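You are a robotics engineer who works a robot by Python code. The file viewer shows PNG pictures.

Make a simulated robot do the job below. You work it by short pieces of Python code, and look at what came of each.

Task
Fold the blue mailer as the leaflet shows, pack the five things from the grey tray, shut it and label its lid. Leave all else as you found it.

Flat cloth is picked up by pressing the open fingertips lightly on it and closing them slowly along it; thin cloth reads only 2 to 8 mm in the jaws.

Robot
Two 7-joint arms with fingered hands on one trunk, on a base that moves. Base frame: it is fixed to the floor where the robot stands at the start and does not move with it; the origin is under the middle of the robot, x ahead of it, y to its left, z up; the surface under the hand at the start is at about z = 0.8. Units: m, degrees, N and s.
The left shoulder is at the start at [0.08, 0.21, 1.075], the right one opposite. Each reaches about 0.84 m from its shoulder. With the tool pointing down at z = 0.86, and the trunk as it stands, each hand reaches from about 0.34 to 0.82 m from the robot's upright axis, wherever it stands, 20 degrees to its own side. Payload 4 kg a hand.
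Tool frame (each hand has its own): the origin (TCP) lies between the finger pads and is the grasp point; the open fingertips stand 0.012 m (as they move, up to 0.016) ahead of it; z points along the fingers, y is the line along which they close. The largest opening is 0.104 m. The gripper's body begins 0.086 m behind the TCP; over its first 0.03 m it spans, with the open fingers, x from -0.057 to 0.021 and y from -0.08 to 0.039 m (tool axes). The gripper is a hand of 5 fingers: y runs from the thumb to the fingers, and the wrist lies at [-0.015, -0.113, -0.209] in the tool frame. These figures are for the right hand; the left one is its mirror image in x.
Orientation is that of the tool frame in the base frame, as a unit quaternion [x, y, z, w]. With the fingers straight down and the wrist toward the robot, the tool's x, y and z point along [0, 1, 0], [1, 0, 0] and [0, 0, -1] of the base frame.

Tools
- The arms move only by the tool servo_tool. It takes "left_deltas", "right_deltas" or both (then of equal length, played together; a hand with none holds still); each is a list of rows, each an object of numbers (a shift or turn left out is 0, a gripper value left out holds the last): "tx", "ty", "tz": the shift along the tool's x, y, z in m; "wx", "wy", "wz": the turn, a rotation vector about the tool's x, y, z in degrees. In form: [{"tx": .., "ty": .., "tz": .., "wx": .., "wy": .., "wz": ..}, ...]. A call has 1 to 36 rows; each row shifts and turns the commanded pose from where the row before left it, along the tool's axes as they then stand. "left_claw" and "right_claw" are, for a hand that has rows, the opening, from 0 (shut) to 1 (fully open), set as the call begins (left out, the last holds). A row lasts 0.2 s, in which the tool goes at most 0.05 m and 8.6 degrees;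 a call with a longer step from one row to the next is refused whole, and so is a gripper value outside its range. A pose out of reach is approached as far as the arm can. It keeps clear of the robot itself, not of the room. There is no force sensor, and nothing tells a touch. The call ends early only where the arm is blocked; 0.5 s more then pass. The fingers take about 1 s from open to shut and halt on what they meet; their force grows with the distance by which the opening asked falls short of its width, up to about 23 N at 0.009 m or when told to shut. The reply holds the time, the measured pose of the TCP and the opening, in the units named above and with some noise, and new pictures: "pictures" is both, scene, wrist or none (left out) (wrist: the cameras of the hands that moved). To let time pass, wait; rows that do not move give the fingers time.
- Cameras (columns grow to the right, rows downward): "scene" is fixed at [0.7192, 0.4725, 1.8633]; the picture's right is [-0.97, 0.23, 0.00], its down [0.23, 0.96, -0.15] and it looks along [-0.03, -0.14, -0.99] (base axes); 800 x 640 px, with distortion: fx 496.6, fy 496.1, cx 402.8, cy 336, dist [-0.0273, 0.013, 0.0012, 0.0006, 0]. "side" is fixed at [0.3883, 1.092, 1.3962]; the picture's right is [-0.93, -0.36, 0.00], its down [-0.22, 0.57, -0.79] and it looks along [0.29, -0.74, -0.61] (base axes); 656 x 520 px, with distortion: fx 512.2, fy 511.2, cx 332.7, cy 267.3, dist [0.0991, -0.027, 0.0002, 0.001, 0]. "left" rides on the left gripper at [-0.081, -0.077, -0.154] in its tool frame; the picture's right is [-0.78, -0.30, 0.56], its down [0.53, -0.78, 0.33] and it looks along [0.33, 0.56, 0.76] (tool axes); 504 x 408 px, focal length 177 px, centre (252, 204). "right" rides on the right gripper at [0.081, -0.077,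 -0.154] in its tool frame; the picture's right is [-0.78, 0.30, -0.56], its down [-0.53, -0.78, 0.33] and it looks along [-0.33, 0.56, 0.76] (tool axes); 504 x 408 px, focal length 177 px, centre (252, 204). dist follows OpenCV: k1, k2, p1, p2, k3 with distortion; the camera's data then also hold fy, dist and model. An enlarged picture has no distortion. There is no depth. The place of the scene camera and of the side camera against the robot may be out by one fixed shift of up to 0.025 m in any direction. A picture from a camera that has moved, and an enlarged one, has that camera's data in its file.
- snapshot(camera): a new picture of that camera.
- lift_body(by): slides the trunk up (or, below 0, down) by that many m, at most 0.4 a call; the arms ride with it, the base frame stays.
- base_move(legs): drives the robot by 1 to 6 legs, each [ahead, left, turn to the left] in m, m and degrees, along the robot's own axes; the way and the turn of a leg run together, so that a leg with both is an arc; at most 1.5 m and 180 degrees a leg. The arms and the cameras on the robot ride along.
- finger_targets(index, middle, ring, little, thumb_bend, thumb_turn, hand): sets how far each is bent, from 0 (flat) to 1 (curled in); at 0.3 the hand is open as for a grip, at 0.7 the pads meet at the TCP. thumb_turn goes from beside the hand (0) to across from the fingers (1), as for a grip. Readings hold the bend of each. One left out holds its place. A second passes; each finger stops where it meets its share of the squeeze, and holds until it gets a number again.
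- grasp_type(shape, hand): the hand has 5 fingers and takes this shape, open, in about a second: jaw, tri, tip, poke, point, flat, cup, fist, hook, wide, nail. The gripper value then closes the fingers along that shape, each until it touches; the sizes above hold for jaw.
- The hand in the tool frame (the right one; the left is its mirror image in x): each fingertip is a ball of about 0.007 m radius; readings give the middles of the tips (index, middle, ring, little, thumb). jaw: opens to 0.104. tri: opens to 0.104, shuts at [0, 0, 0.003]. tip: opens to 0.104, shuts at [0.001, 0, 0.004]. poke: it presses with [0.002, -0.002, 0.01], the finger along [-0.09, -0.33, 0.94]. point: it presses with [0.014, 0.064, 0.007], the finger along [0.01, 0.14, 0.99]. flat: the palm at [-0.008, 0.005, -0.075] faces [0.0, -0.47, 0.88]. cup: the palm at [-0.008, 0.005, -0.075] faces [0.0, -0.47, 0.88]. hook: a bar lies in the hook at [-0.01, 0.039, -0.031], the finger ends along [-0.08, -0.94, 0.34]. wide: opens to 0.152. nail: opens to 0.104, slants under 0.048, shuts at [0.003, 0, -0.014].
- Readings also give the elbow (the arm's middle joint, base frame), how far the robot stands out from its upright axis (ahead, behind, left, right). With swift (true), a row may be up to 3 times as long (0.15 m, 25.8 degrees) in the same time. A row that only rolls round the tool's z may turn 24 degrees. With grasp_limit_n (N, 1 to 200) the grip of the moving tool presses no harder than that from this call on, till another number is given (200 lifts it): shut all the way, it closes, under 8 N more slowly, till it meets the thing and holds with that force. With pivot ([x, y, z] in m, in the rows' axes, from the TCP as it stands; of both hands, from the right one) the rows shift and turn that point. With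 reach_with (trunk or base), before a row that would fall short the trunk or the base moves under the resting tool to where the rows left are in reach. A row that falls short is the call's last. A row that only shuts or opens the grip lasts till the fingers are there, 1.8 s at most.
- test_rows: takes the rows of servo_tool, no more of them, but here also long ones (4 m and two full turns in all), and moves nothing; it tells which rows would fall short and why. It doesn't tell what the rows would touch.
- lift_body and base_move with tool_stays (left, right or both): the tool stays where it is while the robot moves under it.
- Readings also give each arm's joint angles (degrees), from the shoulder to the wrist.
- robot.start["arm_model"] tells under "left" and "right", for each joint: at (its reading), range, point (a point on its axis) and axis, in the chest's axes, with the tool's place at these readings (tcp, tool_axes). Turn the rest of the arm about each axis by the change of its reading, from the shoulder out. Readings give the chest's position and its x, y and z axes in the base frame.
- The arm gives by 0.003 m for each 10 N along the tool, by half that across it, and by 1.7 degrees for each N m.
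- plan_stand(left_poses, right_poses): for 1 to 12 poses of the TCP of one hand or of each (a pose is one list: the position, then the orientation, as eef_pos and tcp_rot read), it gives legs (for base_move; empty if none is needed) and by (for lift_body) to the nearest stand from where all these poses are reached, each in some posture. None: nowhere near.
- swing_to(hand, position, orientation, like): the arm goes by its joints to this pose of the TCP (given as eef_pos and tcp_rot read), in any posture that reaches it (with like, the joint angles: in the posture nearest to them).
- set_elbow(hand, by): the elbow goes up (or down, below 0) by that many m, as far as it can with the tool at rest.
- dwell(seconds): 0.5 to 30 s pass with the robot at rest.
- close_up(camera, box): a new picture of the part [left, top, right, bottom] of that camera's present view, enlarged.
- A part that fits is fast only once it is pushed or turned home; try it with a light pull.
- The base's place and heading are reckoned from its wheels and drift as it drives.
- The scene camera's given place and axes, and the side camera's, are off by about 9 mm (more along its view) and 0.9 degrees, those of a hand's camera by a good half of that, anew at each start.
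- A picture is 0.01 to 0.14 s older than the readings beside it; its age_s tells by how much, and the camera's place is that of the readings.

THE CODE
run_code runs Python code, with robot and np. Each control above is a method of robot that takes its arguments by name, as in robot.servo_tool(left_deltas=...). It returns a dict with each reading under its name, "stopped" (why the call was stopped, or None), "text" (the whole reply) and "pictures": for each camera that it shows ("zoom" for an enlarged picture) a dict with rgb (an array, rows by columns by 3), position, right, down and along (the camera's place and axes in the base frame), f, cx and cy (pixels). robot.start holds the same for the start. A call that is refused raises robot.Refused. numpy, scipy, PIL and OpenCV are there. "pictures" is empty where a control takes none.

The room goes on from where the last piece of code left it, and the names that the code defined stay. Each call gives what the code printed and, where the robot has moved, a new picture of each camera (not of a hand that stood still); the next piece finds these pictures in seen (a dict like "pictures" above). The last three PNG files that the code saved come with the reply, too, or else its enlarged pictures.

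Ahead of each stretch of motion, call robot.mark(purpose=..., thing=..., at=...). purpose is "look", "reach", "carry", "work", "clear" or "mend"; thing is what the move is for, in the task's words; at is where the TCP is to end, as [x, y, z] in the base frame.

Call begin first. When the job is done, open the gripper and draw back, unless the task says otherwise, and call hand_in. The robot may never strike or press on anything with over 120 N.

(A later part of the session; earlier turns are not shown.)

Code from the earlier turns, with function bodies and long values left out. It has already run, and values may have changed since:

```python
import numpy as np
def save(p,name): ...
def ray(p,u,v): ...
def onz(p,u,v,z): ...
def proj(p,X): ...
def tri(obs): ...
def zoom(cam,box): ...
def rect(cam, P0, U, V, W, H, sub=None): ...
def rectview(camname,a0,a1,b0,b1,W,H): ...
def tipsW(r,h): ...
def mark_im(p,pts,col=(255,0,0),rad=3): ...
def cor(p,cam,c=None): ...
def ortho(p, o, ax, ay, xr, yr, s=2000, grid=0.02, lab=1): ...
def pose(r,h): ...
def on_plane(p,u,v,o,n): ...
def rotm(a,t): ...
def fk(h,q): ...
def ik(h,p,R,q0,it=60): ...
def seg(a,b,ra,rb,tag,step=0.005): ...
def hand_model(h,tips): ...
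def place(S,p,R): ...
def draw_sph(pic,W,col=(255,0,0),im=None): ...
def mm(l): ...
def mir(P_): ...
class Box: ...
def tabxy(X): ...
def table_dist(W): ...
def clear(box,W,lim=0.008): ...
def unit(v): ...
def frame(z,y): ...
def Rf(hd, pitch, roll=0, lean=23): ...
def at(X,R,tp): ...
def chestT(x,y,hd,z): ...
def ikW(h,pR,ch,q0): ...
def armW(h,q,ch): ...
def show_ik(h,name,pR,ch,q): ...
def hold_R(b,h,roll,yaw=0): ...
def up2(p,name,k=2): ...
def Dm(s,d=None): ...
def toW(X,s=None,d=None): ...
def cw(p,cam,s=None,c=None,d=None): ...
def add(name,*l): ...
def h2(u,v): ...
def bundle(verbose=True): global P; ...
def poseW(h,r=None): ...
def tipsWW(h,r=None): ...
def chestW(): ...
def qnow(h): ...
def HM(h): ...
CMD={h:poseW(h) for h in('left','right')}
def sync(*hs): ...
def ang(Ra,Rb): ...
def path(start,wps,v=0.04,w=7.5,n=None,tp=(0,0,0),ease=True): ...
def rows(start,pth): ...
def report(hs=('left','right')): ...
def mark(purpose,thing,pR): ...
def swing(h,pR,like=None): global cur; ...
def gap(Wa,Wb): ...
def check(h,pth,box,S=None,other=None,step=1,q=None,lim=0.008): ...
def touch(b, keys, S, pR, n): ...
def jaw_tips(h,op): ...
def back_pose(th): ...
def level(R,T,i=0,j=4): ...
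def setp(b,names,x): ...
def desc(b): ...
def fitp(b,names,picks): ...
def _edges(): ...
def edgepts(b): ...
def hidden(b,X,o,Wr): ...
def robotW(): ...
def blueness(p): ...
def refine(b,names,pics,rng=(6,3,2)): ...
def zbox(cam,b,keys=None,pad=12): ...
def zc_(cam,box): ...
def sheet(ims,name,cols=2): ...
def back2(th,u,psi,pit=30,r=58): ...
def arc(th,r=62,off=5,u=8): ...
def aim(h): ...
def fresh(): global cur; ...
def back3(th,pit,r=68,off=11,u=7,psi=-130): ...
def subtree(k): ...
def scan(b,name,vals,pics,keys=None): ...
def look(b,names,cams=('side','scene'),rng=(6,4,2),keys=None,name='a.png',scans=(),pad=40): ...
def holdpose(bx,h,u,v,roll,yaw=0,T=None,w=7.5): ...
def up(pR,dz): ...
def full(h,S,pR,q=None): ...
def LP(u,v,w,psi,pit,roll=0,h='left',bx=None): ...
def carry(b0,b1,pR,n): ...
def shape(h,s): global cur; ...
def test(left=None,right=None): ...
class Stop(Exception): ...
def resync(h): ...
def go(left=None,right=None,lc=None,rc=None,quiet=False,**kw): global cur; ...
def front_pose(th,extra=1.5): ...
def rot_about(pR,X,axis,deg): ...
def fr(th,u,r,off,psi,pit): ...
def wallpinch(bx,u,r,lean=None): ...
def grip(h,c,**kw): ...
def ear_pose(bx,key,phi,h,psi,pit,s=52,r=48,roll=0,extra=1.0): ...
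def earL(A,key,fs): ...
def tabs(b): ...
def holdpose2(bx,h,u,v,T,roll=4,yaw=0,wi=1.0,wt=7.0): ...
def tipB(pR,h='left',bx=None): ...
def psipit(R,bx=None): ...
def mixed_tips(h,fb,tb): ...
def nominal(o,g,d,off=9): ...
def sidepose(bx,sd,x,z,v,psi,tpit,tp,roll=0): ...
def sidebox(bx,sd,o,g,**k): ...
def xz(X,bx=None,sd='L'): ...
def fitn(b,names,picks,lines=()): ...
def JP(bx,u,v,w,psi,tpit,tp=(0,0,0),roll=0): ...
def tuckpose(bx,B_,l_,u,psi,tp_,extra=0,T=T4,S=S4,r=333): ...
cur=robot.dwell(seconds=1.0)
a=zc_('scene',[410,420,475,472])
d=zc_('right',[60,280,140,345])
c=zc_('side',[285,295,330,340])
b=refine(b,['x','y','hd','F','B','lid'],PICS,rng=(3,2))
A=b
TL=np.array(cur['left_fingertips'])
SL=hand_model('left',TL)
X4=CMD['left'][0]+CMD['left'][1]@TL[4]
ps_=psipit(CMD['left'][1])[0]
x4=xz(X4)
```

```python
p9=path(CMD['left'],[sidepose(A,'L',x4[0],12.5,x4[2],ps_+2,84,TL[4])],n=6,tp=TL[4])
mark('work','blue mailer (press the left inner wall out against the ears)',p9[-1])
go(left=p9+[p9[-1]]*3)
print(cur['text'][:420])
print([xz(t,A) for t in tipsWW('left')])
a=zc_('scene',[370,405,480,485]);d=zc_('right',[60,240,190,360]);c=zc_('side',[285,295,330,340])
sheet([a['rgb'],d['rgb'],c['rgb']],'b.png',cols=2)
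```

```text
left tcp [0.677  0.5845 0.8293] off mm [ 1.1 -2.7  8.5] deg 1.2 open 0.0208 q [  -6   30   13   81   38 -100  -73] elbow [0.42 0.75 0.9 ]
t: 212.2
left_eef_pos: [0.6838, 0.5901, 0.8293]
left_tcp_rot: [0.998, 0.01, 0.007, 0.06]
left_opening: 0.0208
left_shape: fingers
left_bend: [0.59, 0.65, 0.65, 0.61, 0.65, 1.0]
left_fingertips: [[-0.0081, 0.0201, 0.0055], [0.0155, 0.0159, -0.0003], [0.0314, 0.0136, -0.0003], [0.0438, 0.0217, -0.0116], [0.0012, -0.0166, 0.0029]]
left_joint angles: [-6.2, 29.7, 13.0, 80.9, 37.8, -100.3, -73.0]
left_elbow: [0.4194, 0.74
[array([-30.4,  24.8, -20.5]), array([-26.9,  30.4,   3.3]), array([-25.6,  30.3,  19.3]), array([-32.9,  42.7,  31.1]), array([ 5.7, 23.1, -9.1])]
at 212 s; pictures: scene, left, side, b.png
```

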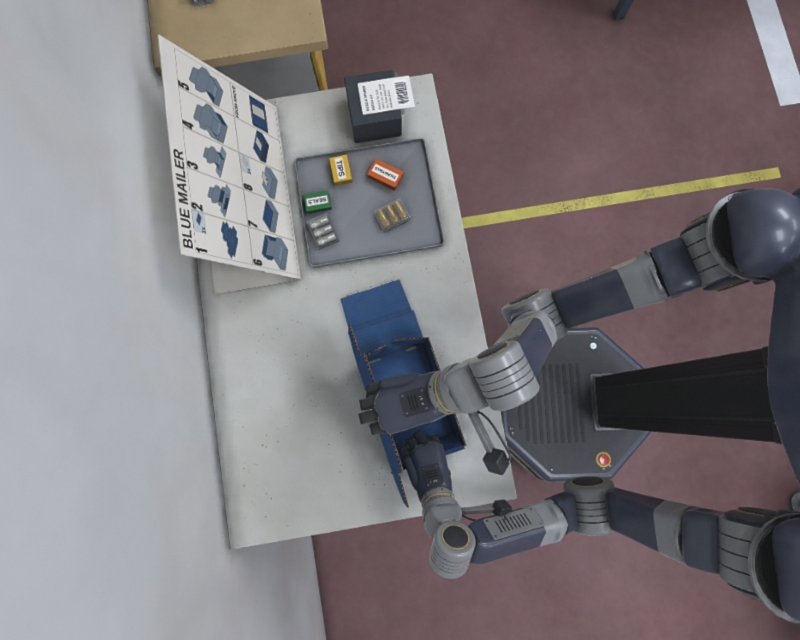

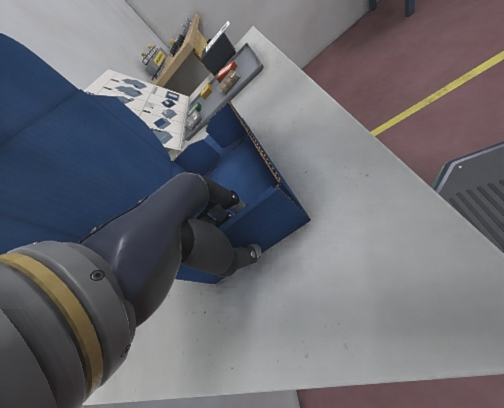

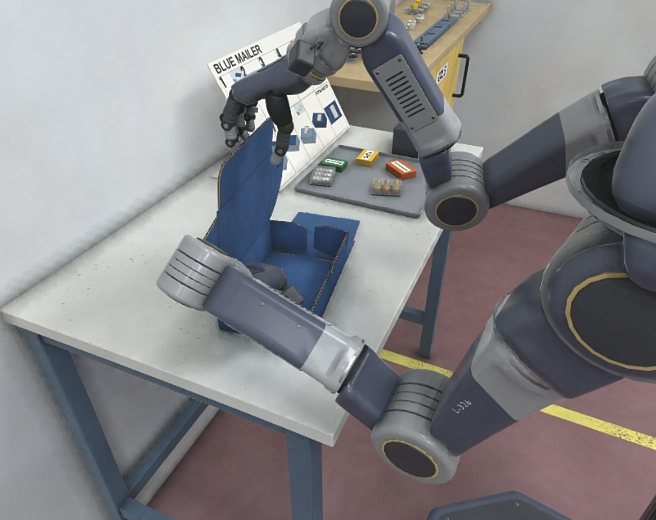

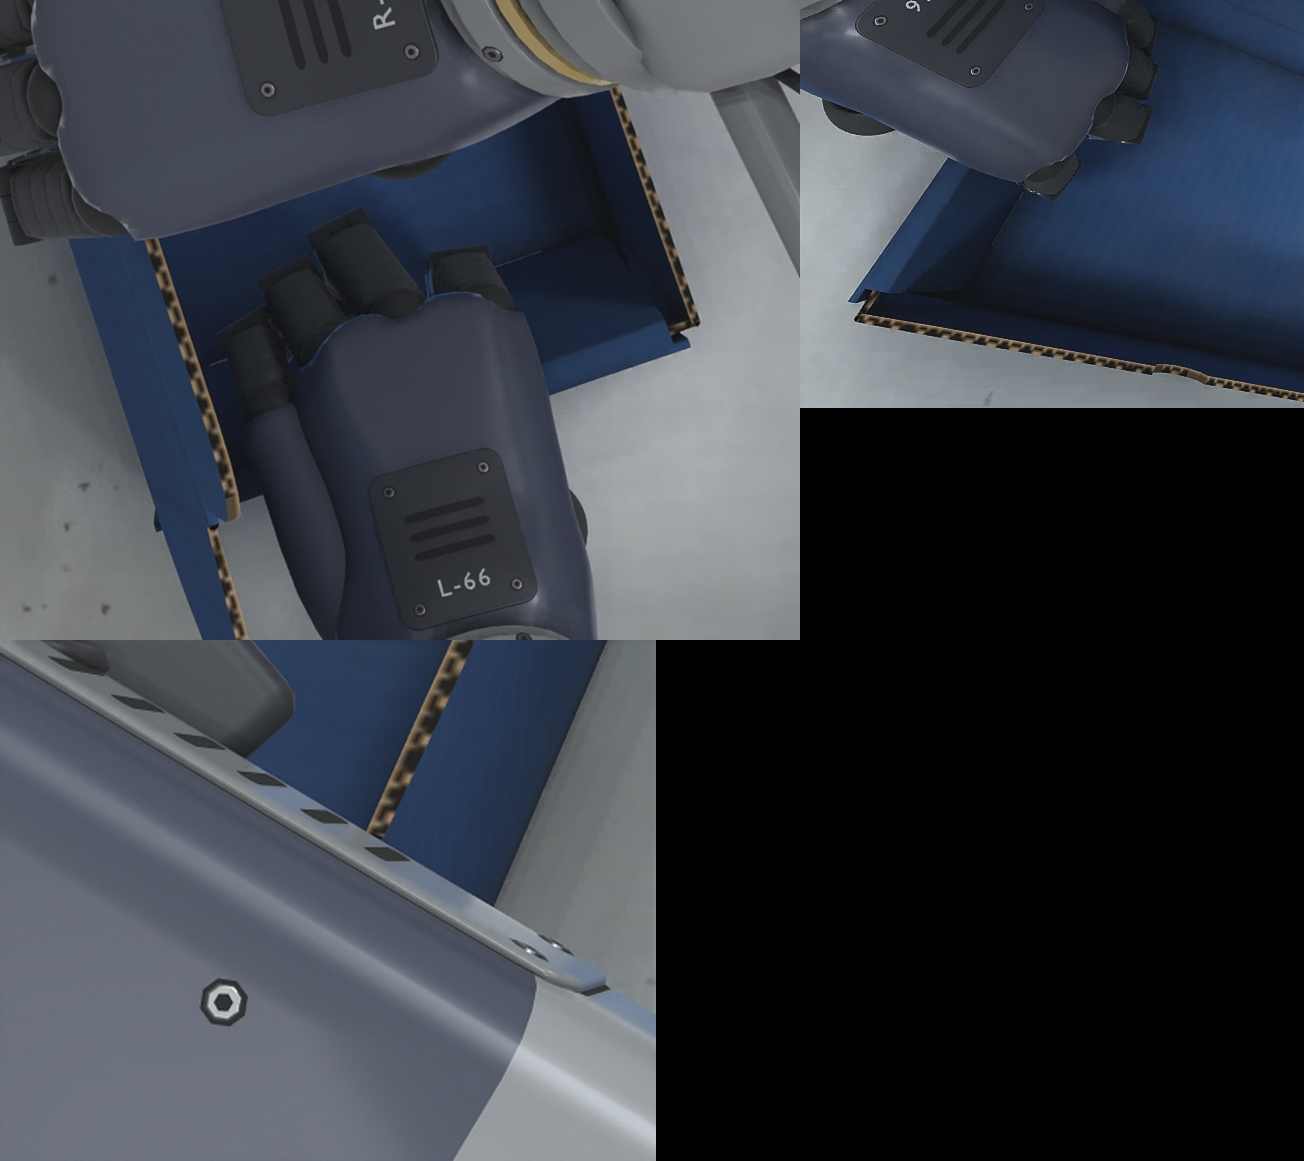

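```python
TL=np.array(cur['left_fingertips'])
p9=path(CMD['left'],[sidepose(A,'L',5.7,21,-9.5,ps_+2,77,TL[4])],n=5,tp=TL[4])
go(left=p9+[p9[-1]]*3)
print(cur['text'][:420])
print([xz(t,A) for t in tipsWW('left')])
a=zc_('scene',[370,405,480,485]);d=zc_('right',[60,240,190,360]);c=zc_('left',[200,140,330,270])
sheet([a['rgb'],d['rgb'],c['rgb']],'b.png',cols=2)
```

```text
left tcp [0.6776 0.5857 0.8307] off mm [0.9 0.6 1.8] deg 0.6 open 0.0204 q [  -5   29   16   80   44 -100  -76] elbow [0.41 0.75 0.9 ]
t: 214.0
left_eef_pos: [0.6844, 0.5913, 0.8307]
left_tcp_rot: [0.993, 0.007, 0.003, 0.114]
left_opening: 0.0204
left_shape: fingers
left_bend: [0.59, 0.64, 0.64, 0.61, 0.65, 1.0]
left_fingertips: [[-0.0081, 0.0201, 0.0055], [0.015, 0.0167, -0.0004], [0.0313, 0.0147, -0.0006], [0.0438, 0.0217, -0.0116], [-0.0002, -0.0157, 0.004]]
left_joint angles: [-5.1, 28.6, 15.5, 79.8, 43.5, -100.0, -76.0]
left_elbow: [0.4142, 0.7
[array([-29.4,  28.6, -20. ]), array([-26.3,  33.6,   3.3]), array([-25.3,  33.5,  19.7]), array([-30.4,  45.8,  31.9]), array([ 5.2, 21.9, -9.8])]
at 214 s; pictures: scene, left, side, b.png
```

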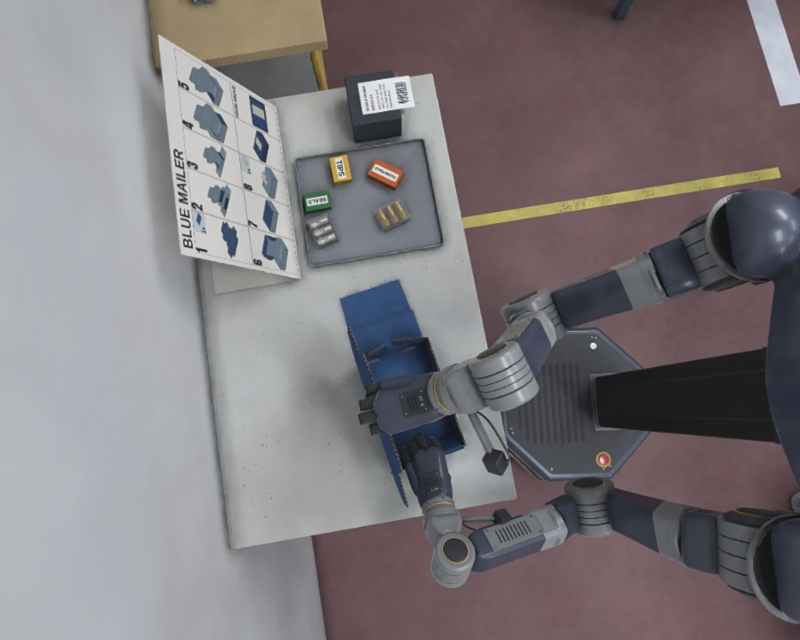

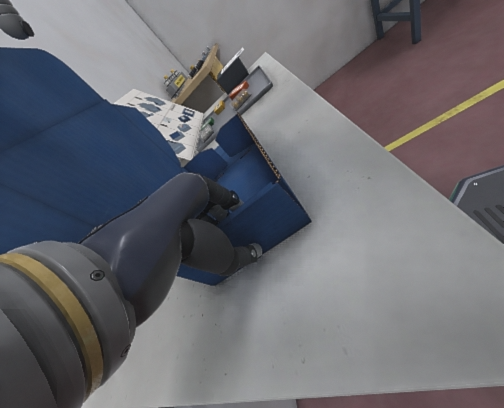

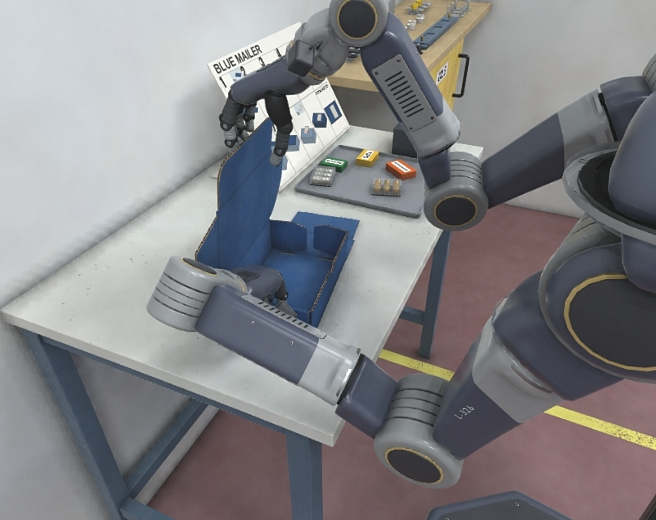

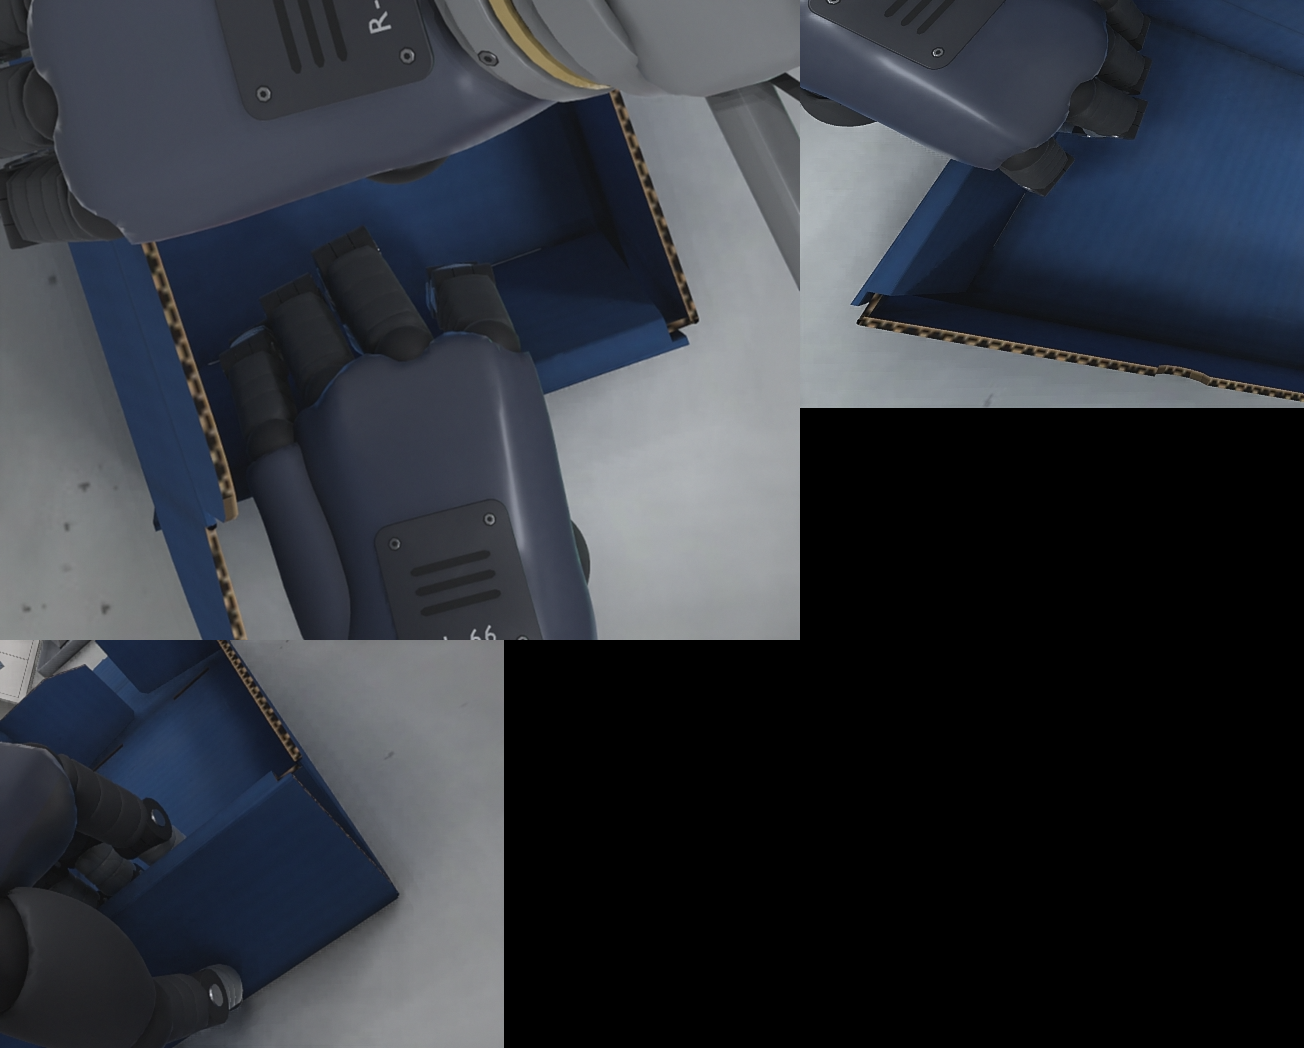

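```python
go(left=[CMD['left']],grasp_limit_n=200,quiet=True)
cur=robot.finger_targets(index=0.76,middle=0.76,ring=0.76,little=0.74,hand='left')
print(cur['text'][:420])
print([xz(t,A) for t in tipsWW('left')])
a=zc_('scene',[370,405,480,485]);d=zc_('right',[60,240,190,360]);c=zc_('left',[200,140,330,270])
sheet([a['rgb'],d['rgb'],c['rgb']],'b.png',cols=2)
```

```text
t: 215.5
left_eef_pos: [0.6845, 0.5911, 0.8318]
left_tcp_rot: [0.994, 0.005, 0.001, 0.113]
left_opening: 0.0201
left_shape: fingers
left_bend: [0.6, 0.68, 0.7, 0.72, 0.67, 1.0]
left_fingertips: [[-0.0065, 0.0167, 0.0067], [0.0127, 0.0129, 0.0002], [0.0277, 0.0105, -0.0024], [0.0421, 0.0052, -0.0155], [-0.0019, -0.0173, 0.0043]]
left_joint angles: [-5.1, 28.9, 15.4, 79.6, 43.4, -100.3, -75.8]
left_elbow: [0.4143, 0.74
[array([-26.7,  27.7, -18.2]), array([-22.8,  33.2,   1.3]), array([-20.9,  35.2,  16.5]), array([-13.8,  46.8,  31.4]), array([  6.6,  22.4, -11.3])]
at 216 s; pictures: scene, side, b.png
```

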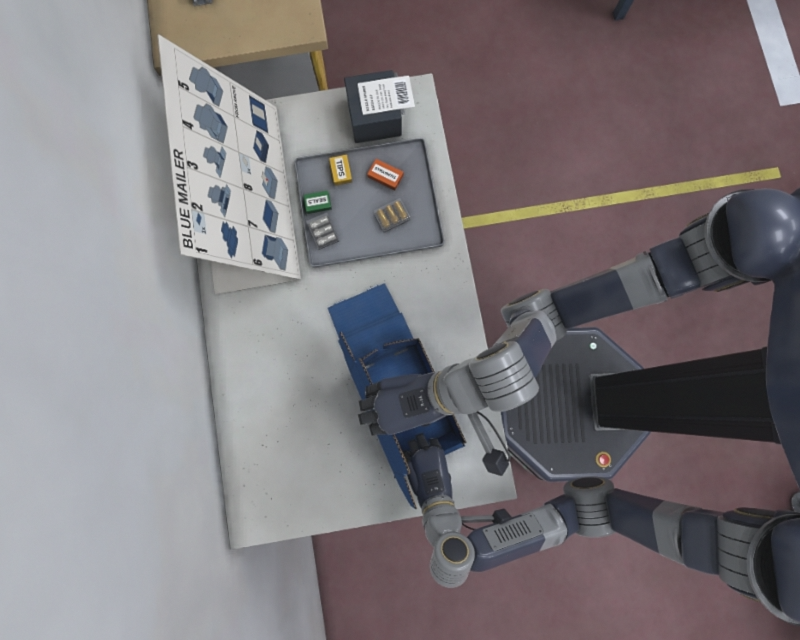

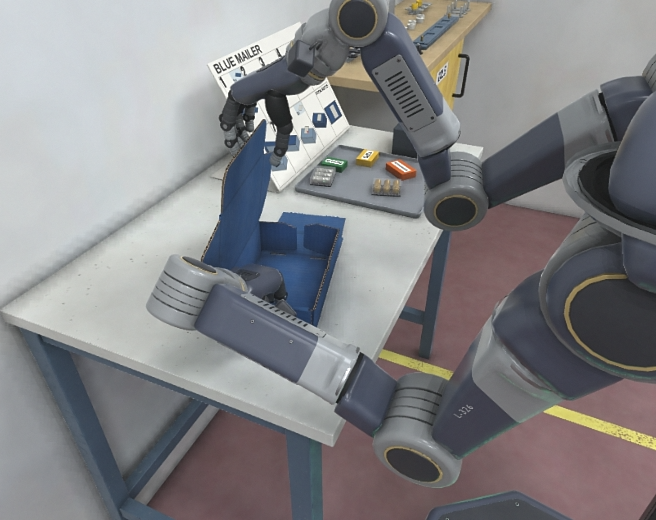

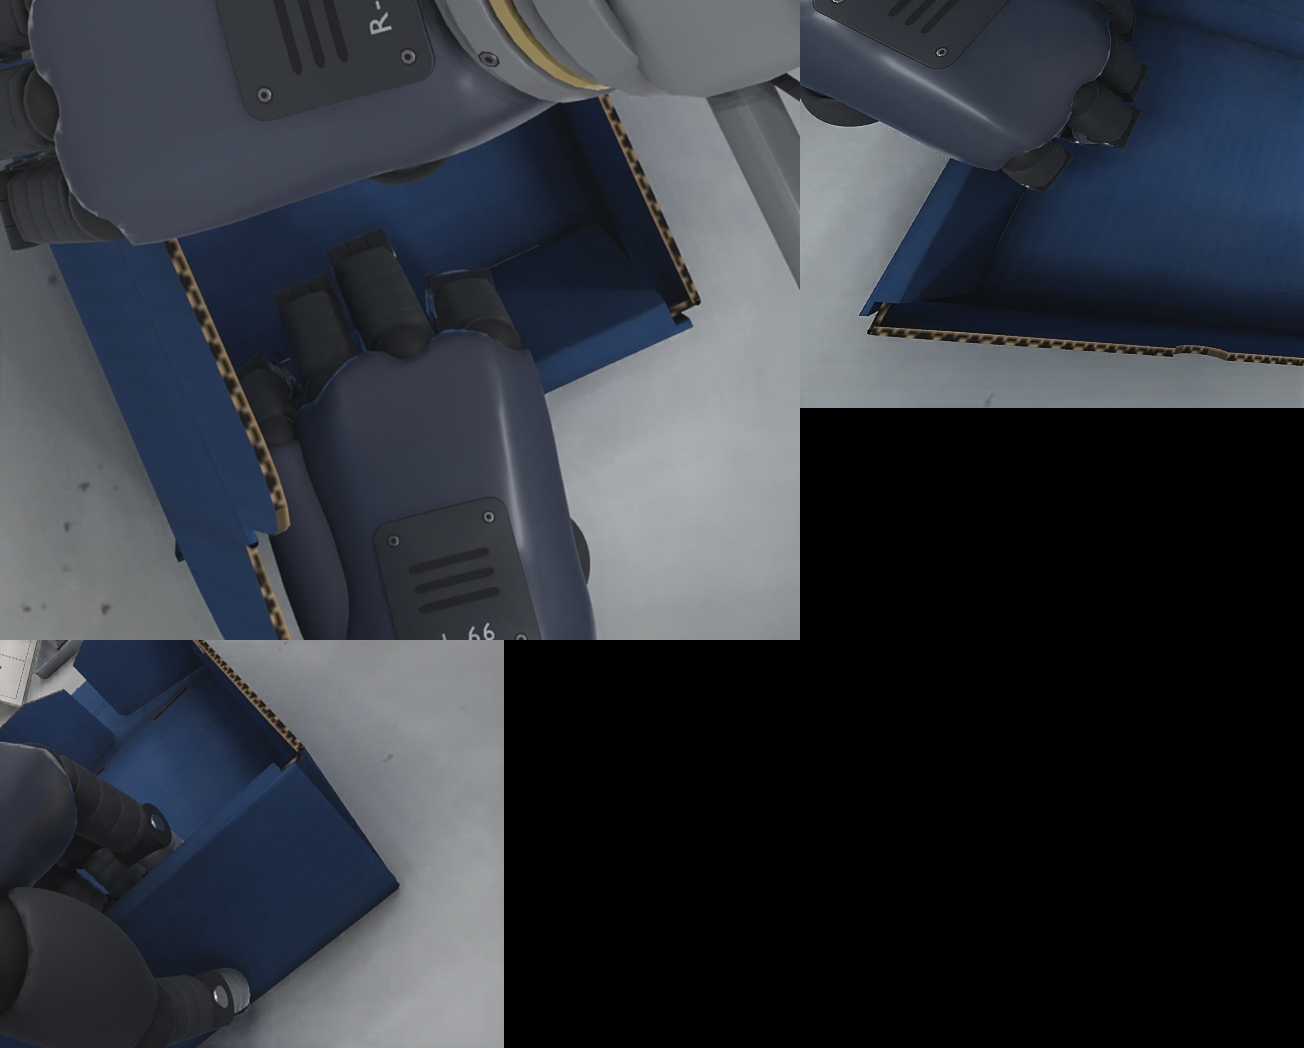

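```python
cur=robot.finger_targets(index=0.5,middle=0.5,ring=0.45,little=0.45,hand='left')
TL=np.array(cur['left_fingertips']);print(cur['left_bend'],np.round(TL*1000))
X4=xz(CMD['left'][0]+CMD['left'][1]@TL[4]);print(X4)
tg=sidepose(A,'L',X4[0],10.5,X4[2],ps_+2,87,TL[4]);print([xz(tg[0]+tg[1]@t) for t in TL])
check('left',[tg],A,hand_model('left',TL),lim=.008)
p9=path(CMD['left'],[tg],n=4,tp=TL[4])
go(left=p9)
print(cur['left_bend'],[xz(t,A) for t in tipsWW('left')])
a=zc_('scene',[370,405,480,485]);d=zc_('right',[60,240,190,360]);c=zc_('left',[200,140,330,270])
sheet([a['rgb'],d['rgb'],c['rgb']],'b.png',cols=2)
```

```text
[0.5, 0.5, 0.5, 0.52, 0.64, 1.0] [[ -8.  30.   7.]
 [ 14.  36.  -2.]
 [ 27.  36.  -2.]
 [ 43.  32. -12.]
 [  2. -18.   4.]]
[ 7.  19.7 -8.2]
[array([-41. ,   9.5, -21.5]), array([-47.8,  19.4,   0.7]), array([-47.6,  19.1,  13.9]), array([-44.2,  28.9,  29.3]), array([ 7. , 10.5, -8.2])]
0 [ -6  30  10  80  35 -99 -72]  thumb-oL:-2.6 itip-base:0.8 thumb-eFL:2.2 thumb-base:3.4 itip-table:3.8 thumb-table:4.0 itip-iL:4.9 
left tcp [0.6772 0.5832 0.8164] off mm [ 0.4 -0.8 -0.2] deg 0.4 open 0.0327 q [ -7  30  11  80  35 -99 -72] elbow [0.42 0.74 0.9 ]
[0.52, 0.5, 0.45, 0.49, 0.64, 1.0] [array([-40.8,  10.5, -19. ]), array([-48.4,  18. ,   0.6]), array([-53.5,  20.9,  14.5]), array([-49.2,  29.4,  31.3]), array([ 6.1,  9.9, -9.1])]
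at 218 s; pictures: scene, left, side, b.png
```

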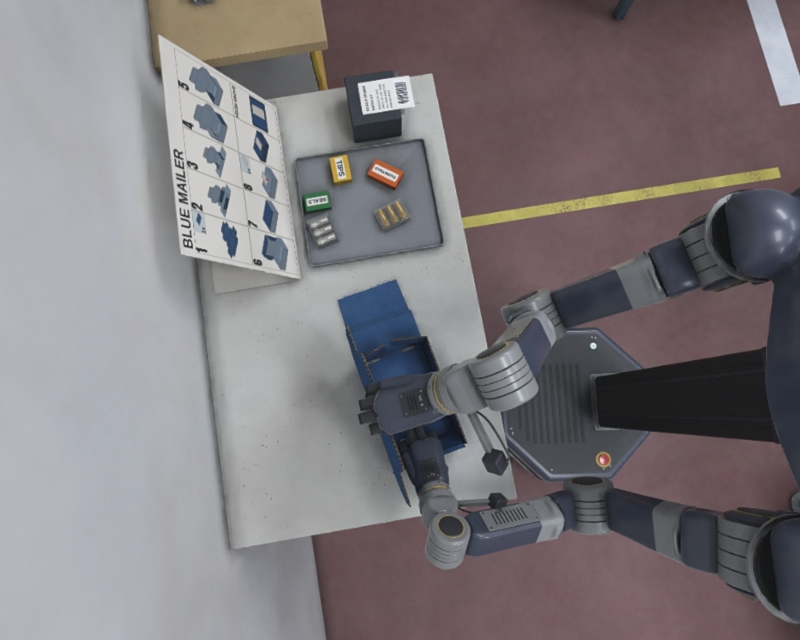

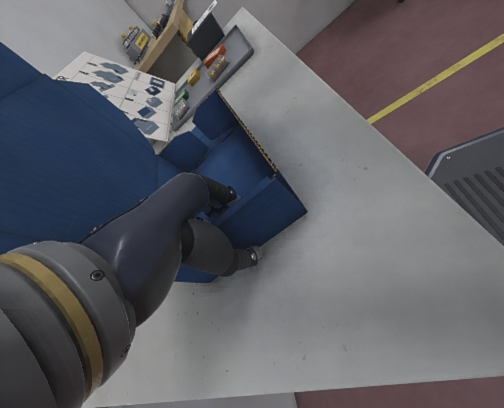

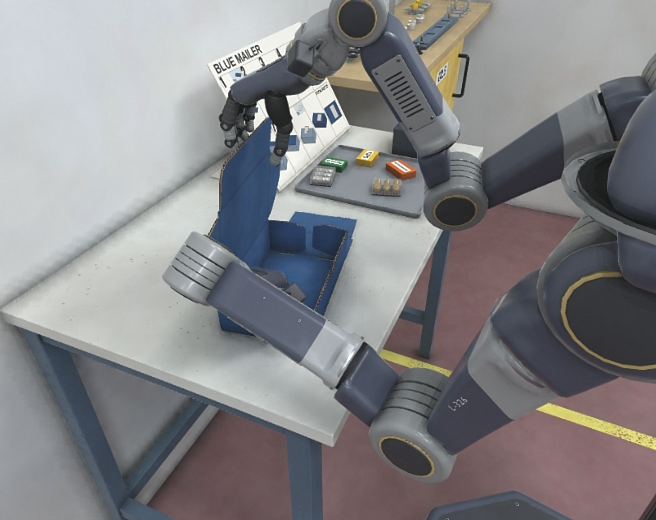

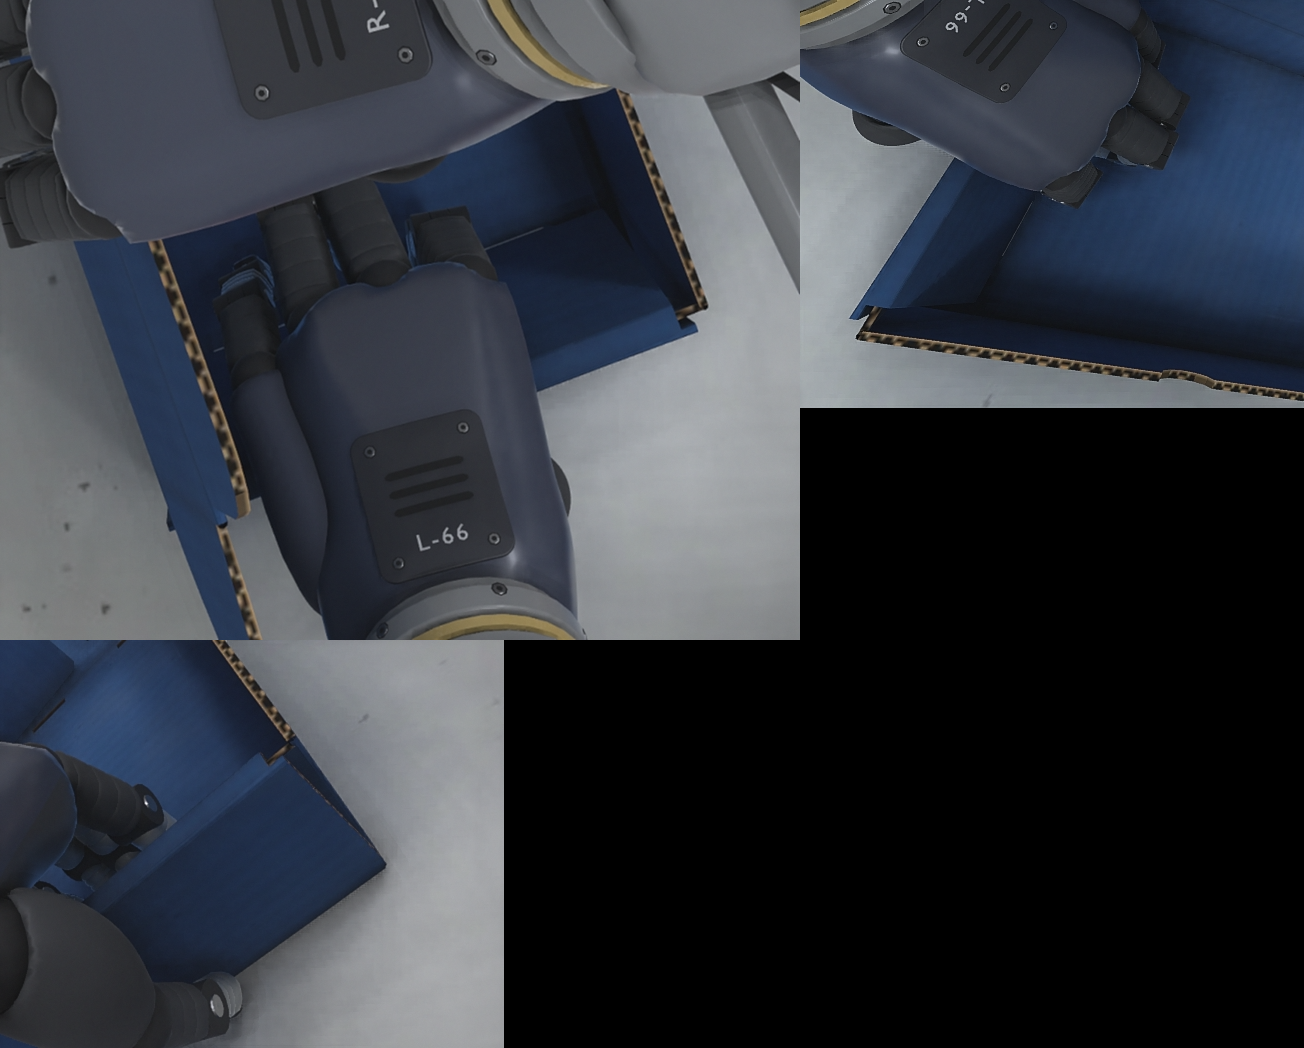

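```python
cur=robot.finger_targets(index=0.74,middle=0.74,thumb_bend=0.68,hand='left')
print(cur['left_bend'],cur['left_opening'],np.round(np.array(cur['left_fingertips'])*1000,1).tolist())
cur=robot.dwell(seconds=1.0)
print(cur['left_bend'],cur['left_opening'],np.round(np.array(cur['left_fingertips'])*1000,1).tolist())
print([xz(t,A) for t in tipsWW('left')])
a=zc_('scene',[370,405,480,485]);d=zc_('right',[60,240,190,360]);c=zc_('left',[200,140,330,270])
sheet([a['rgb'],d['rgb'],c['rgb']],'b.png',cols=2)
```

```text
[0.55, 0.58, 0.45, 0.45, 0.68, 1.0] 0.0234 [[-6.7, 24.4, 6.3], [11.1, 23.4, 3.2], [28.1, 40.6, -3.5], [44.9, 42.2, -12.8], [0.0, -13.0, 4.0]]
[0.56, 0.58, 0.45, 0.45, 0.67, 1.0] 0.0229 [[-6.7, 24.4, 6.3], [11.1, 23.4, 3.2], [28.1, 40.6, -3.5], [44.9, 42.2, -12.8], [-0.2, -13.7, 4.3]]
[array([-36. ,  10.4, -19.2]), array([-35.9,  13.4,  -1.4]), array([-53.6,  21.2,  14.6]), array([-55.6,  30.6,  31.3]), array([  1.7,  10.1, -10.5])]
at 220 s; pictures: scene, left, side, b.png
```

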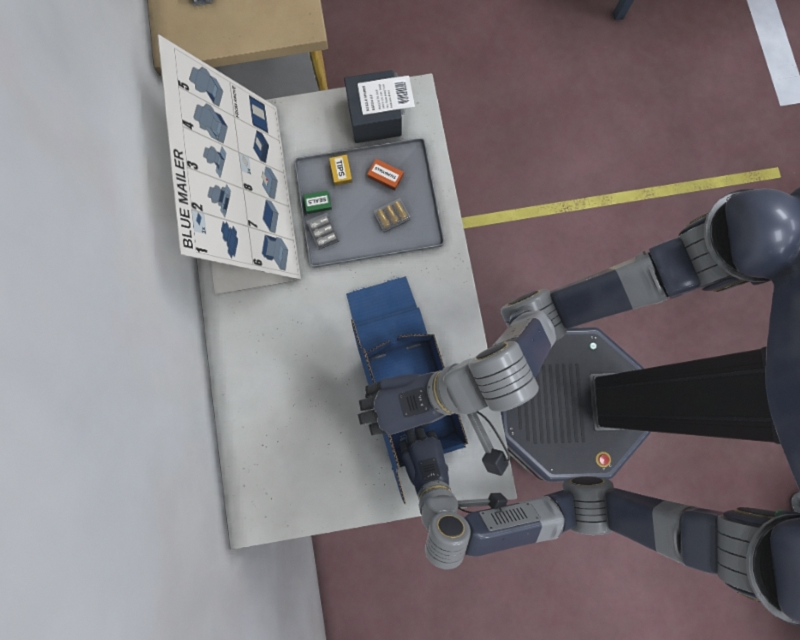

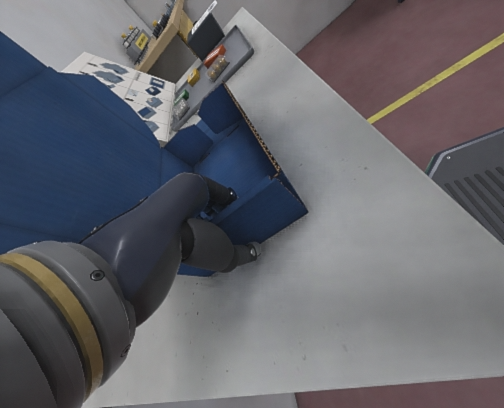

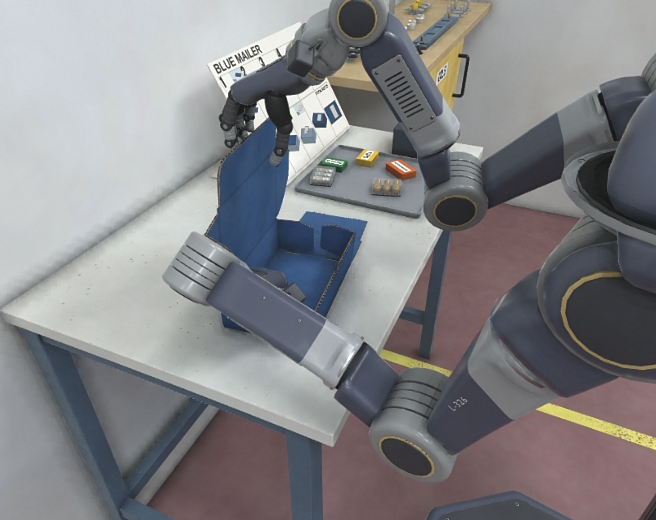

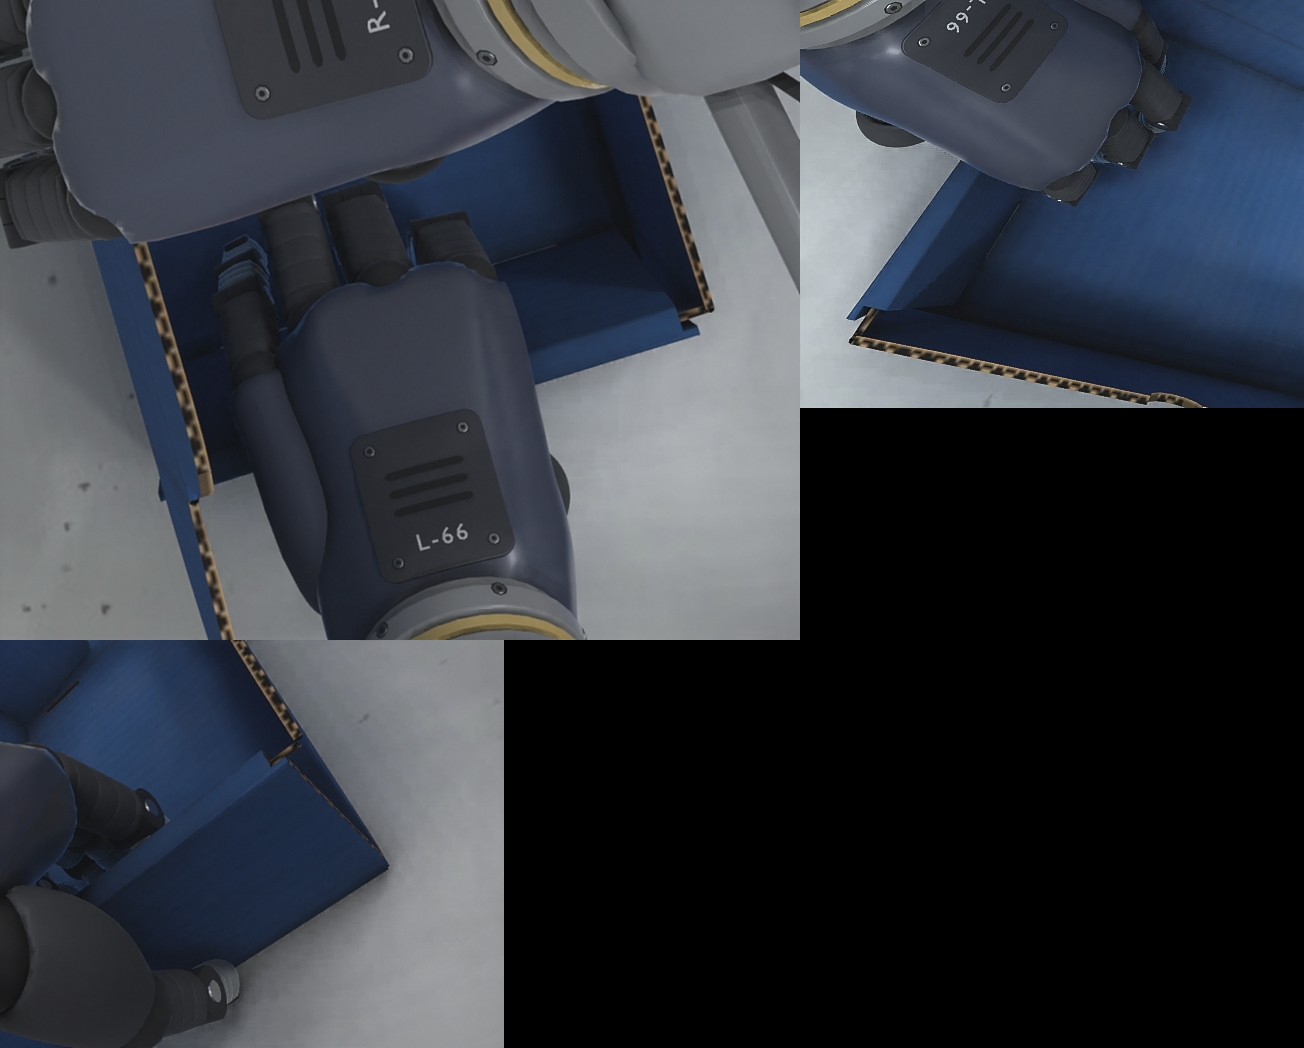

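```python
cur=robot.finger_targets(index=0.85,middle=0.85,ring=0.64,thumb_bend=0.85,hand='left')
print(cur['left_bend'],cur['left_opening'],np.round(np.array(cur['left_fingertips'])*1000,1).tolist())
print([xz(t,A) for t in tipsWW('left')])
a=zc_('scene',[370,405,480,485]);d=zc_('right',[60,240,190,360]);c=zc_('left',[200,140,330,270])
sheet([a['rgb'],d['rgb'],c['rgb']],'b.png',cols=2)
```

```text
[0.54, 0.56, 0.57, 0.45, 0.68, 1.0] 0.0221 [[-7.2, 24.5, 6.8], [12.2, 23.3, 6.9], [27.9, 23.9, 1.7], [44.9, 42.2, -12.8], [0.3, -11.5, 4.5]]
[array([-36.7,  10.7, -20.1]), array([-36.7,  10.5,  -0.7]), array([-37.9,  15.8,  15. ]), array([-56.2,  31.5,  30.9]), array([ -1.2,  10.5, -10.5])]
at 221 s; pictures: scene, side, b.png
```

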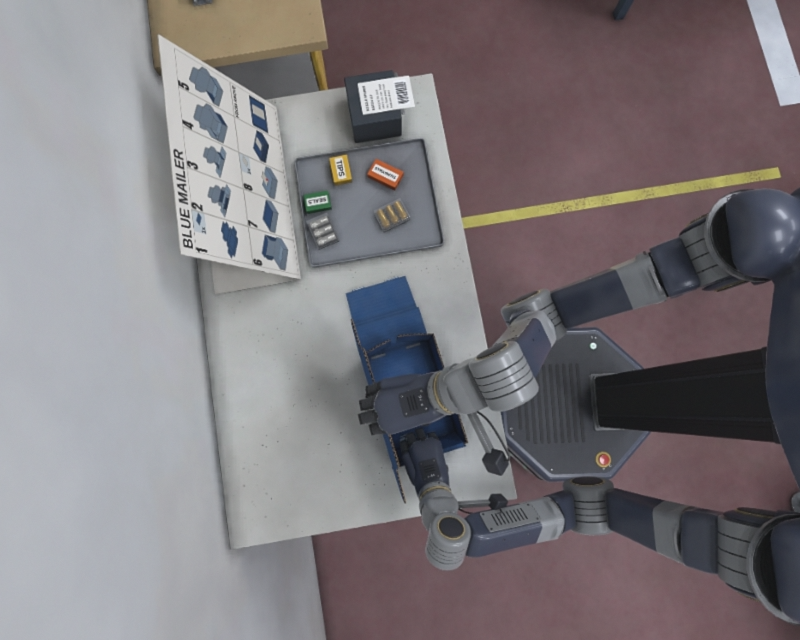

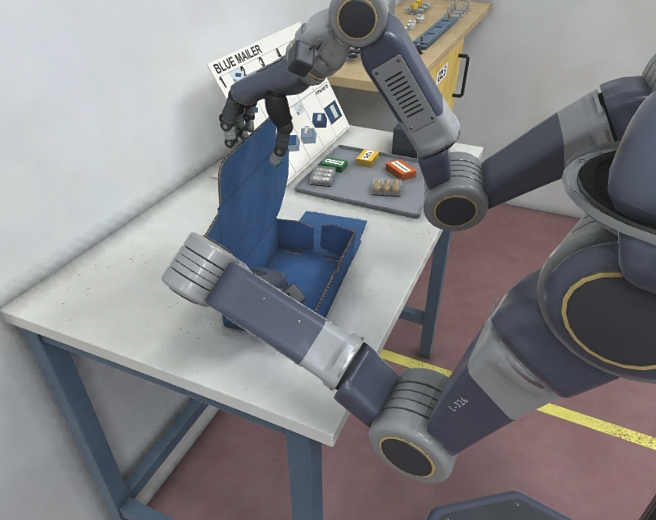

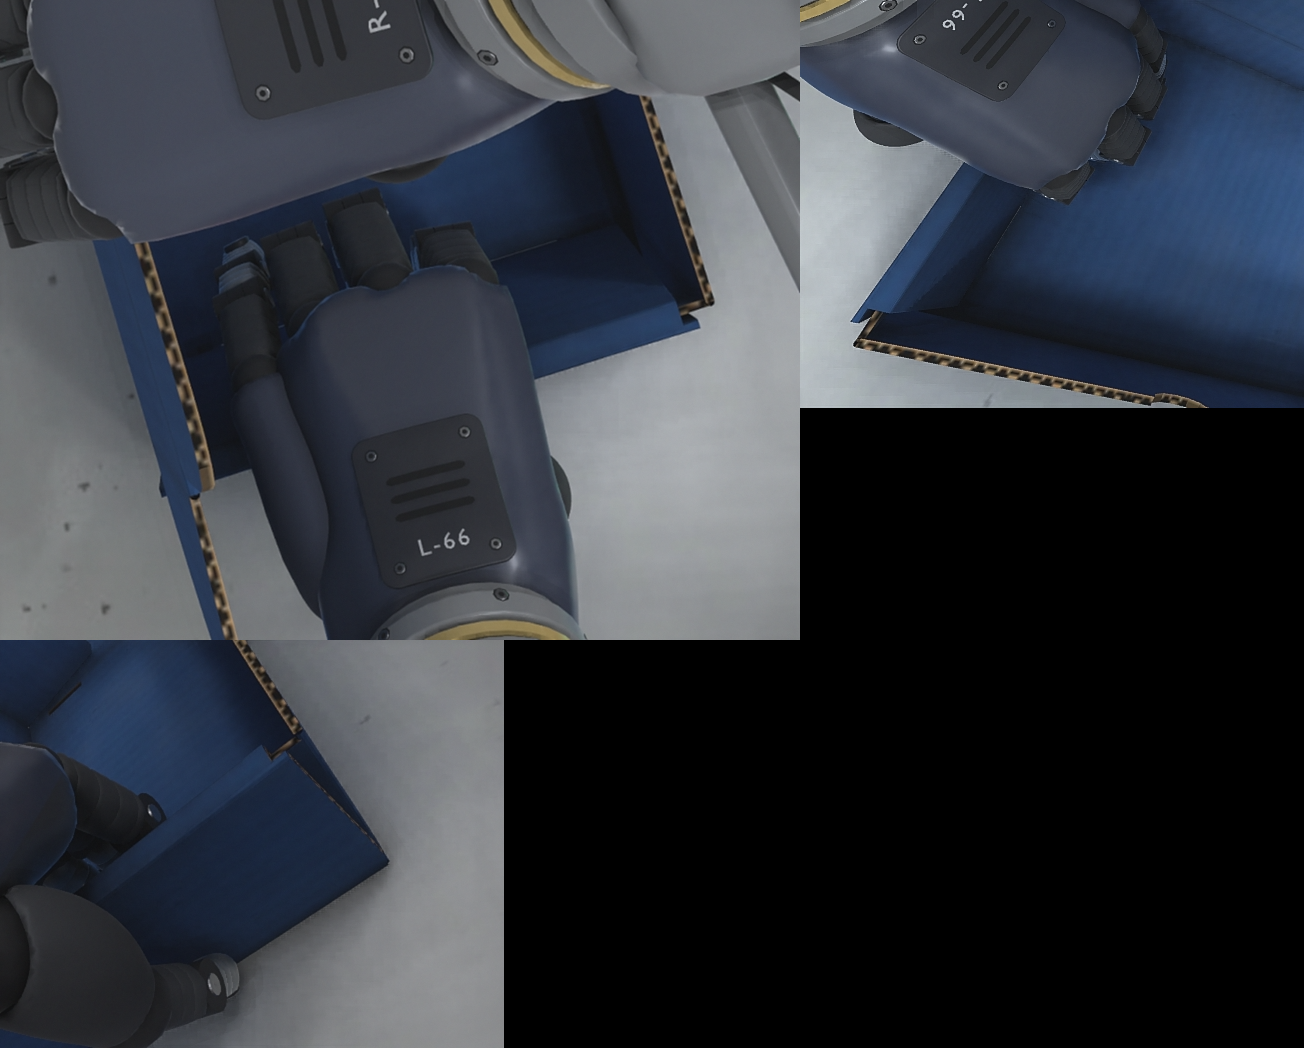

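```python
TL=np.array(cur['left_fingertips']);X4=xz(CMD['left'][0]+CMD['left'][1]@TL[4])
tg=sidepose(A,'L',X4[0],X4[1]+1.5,X4[2],ps_+2,80,TL[4])
p9=path(CMD['left'],[tg],n=4,tp=TL[4])
go(left=p9+[tg]*4)
print(cur['left_bend'],cur['left_opening'],np.round(np.array(cur['left_fingertips'])*1000,1).tolist())
print([xz(t,A) for t in tipsWW('left')])
a=zc_('scene',[370,405,480,485]);d=zc_('right',[60,240,190,360]);c=zc_('left',[200,140,330,270])
sheet([a['rgb'],d['rgb'],c['rgb']],'b.png',cols=2)
```

```text
left tcp [0.6774 0.5853 0.8197] off mm [0.7 0.6 0.2] deg 0.5 open 0.0177 q [ -5  28  14  79  41 -99 -75] elbow [0.41 0.75 0.9 ]
[0.55, 0.57, 0.58, 0.45, 0.69, 1.0] 0.0177 [[-9.0, 22.6, 7.2], [11.0, 22.2, 5.9], [28.5, 22.2, 0.6], [44.9, 42.2, -12.8], [0.1, -7.6, 2.7]]
[array([-32.5,  15.4, -21.2]), array([-33.1,  16.6,  -1.2]), array([-33.2,  21.8,  16.3]), array([-51.4,  38.6,  31.6]), array([ -2.6,  14.4, -10.3])]
at 223 s; pictures: scene, left, side, b.png
```

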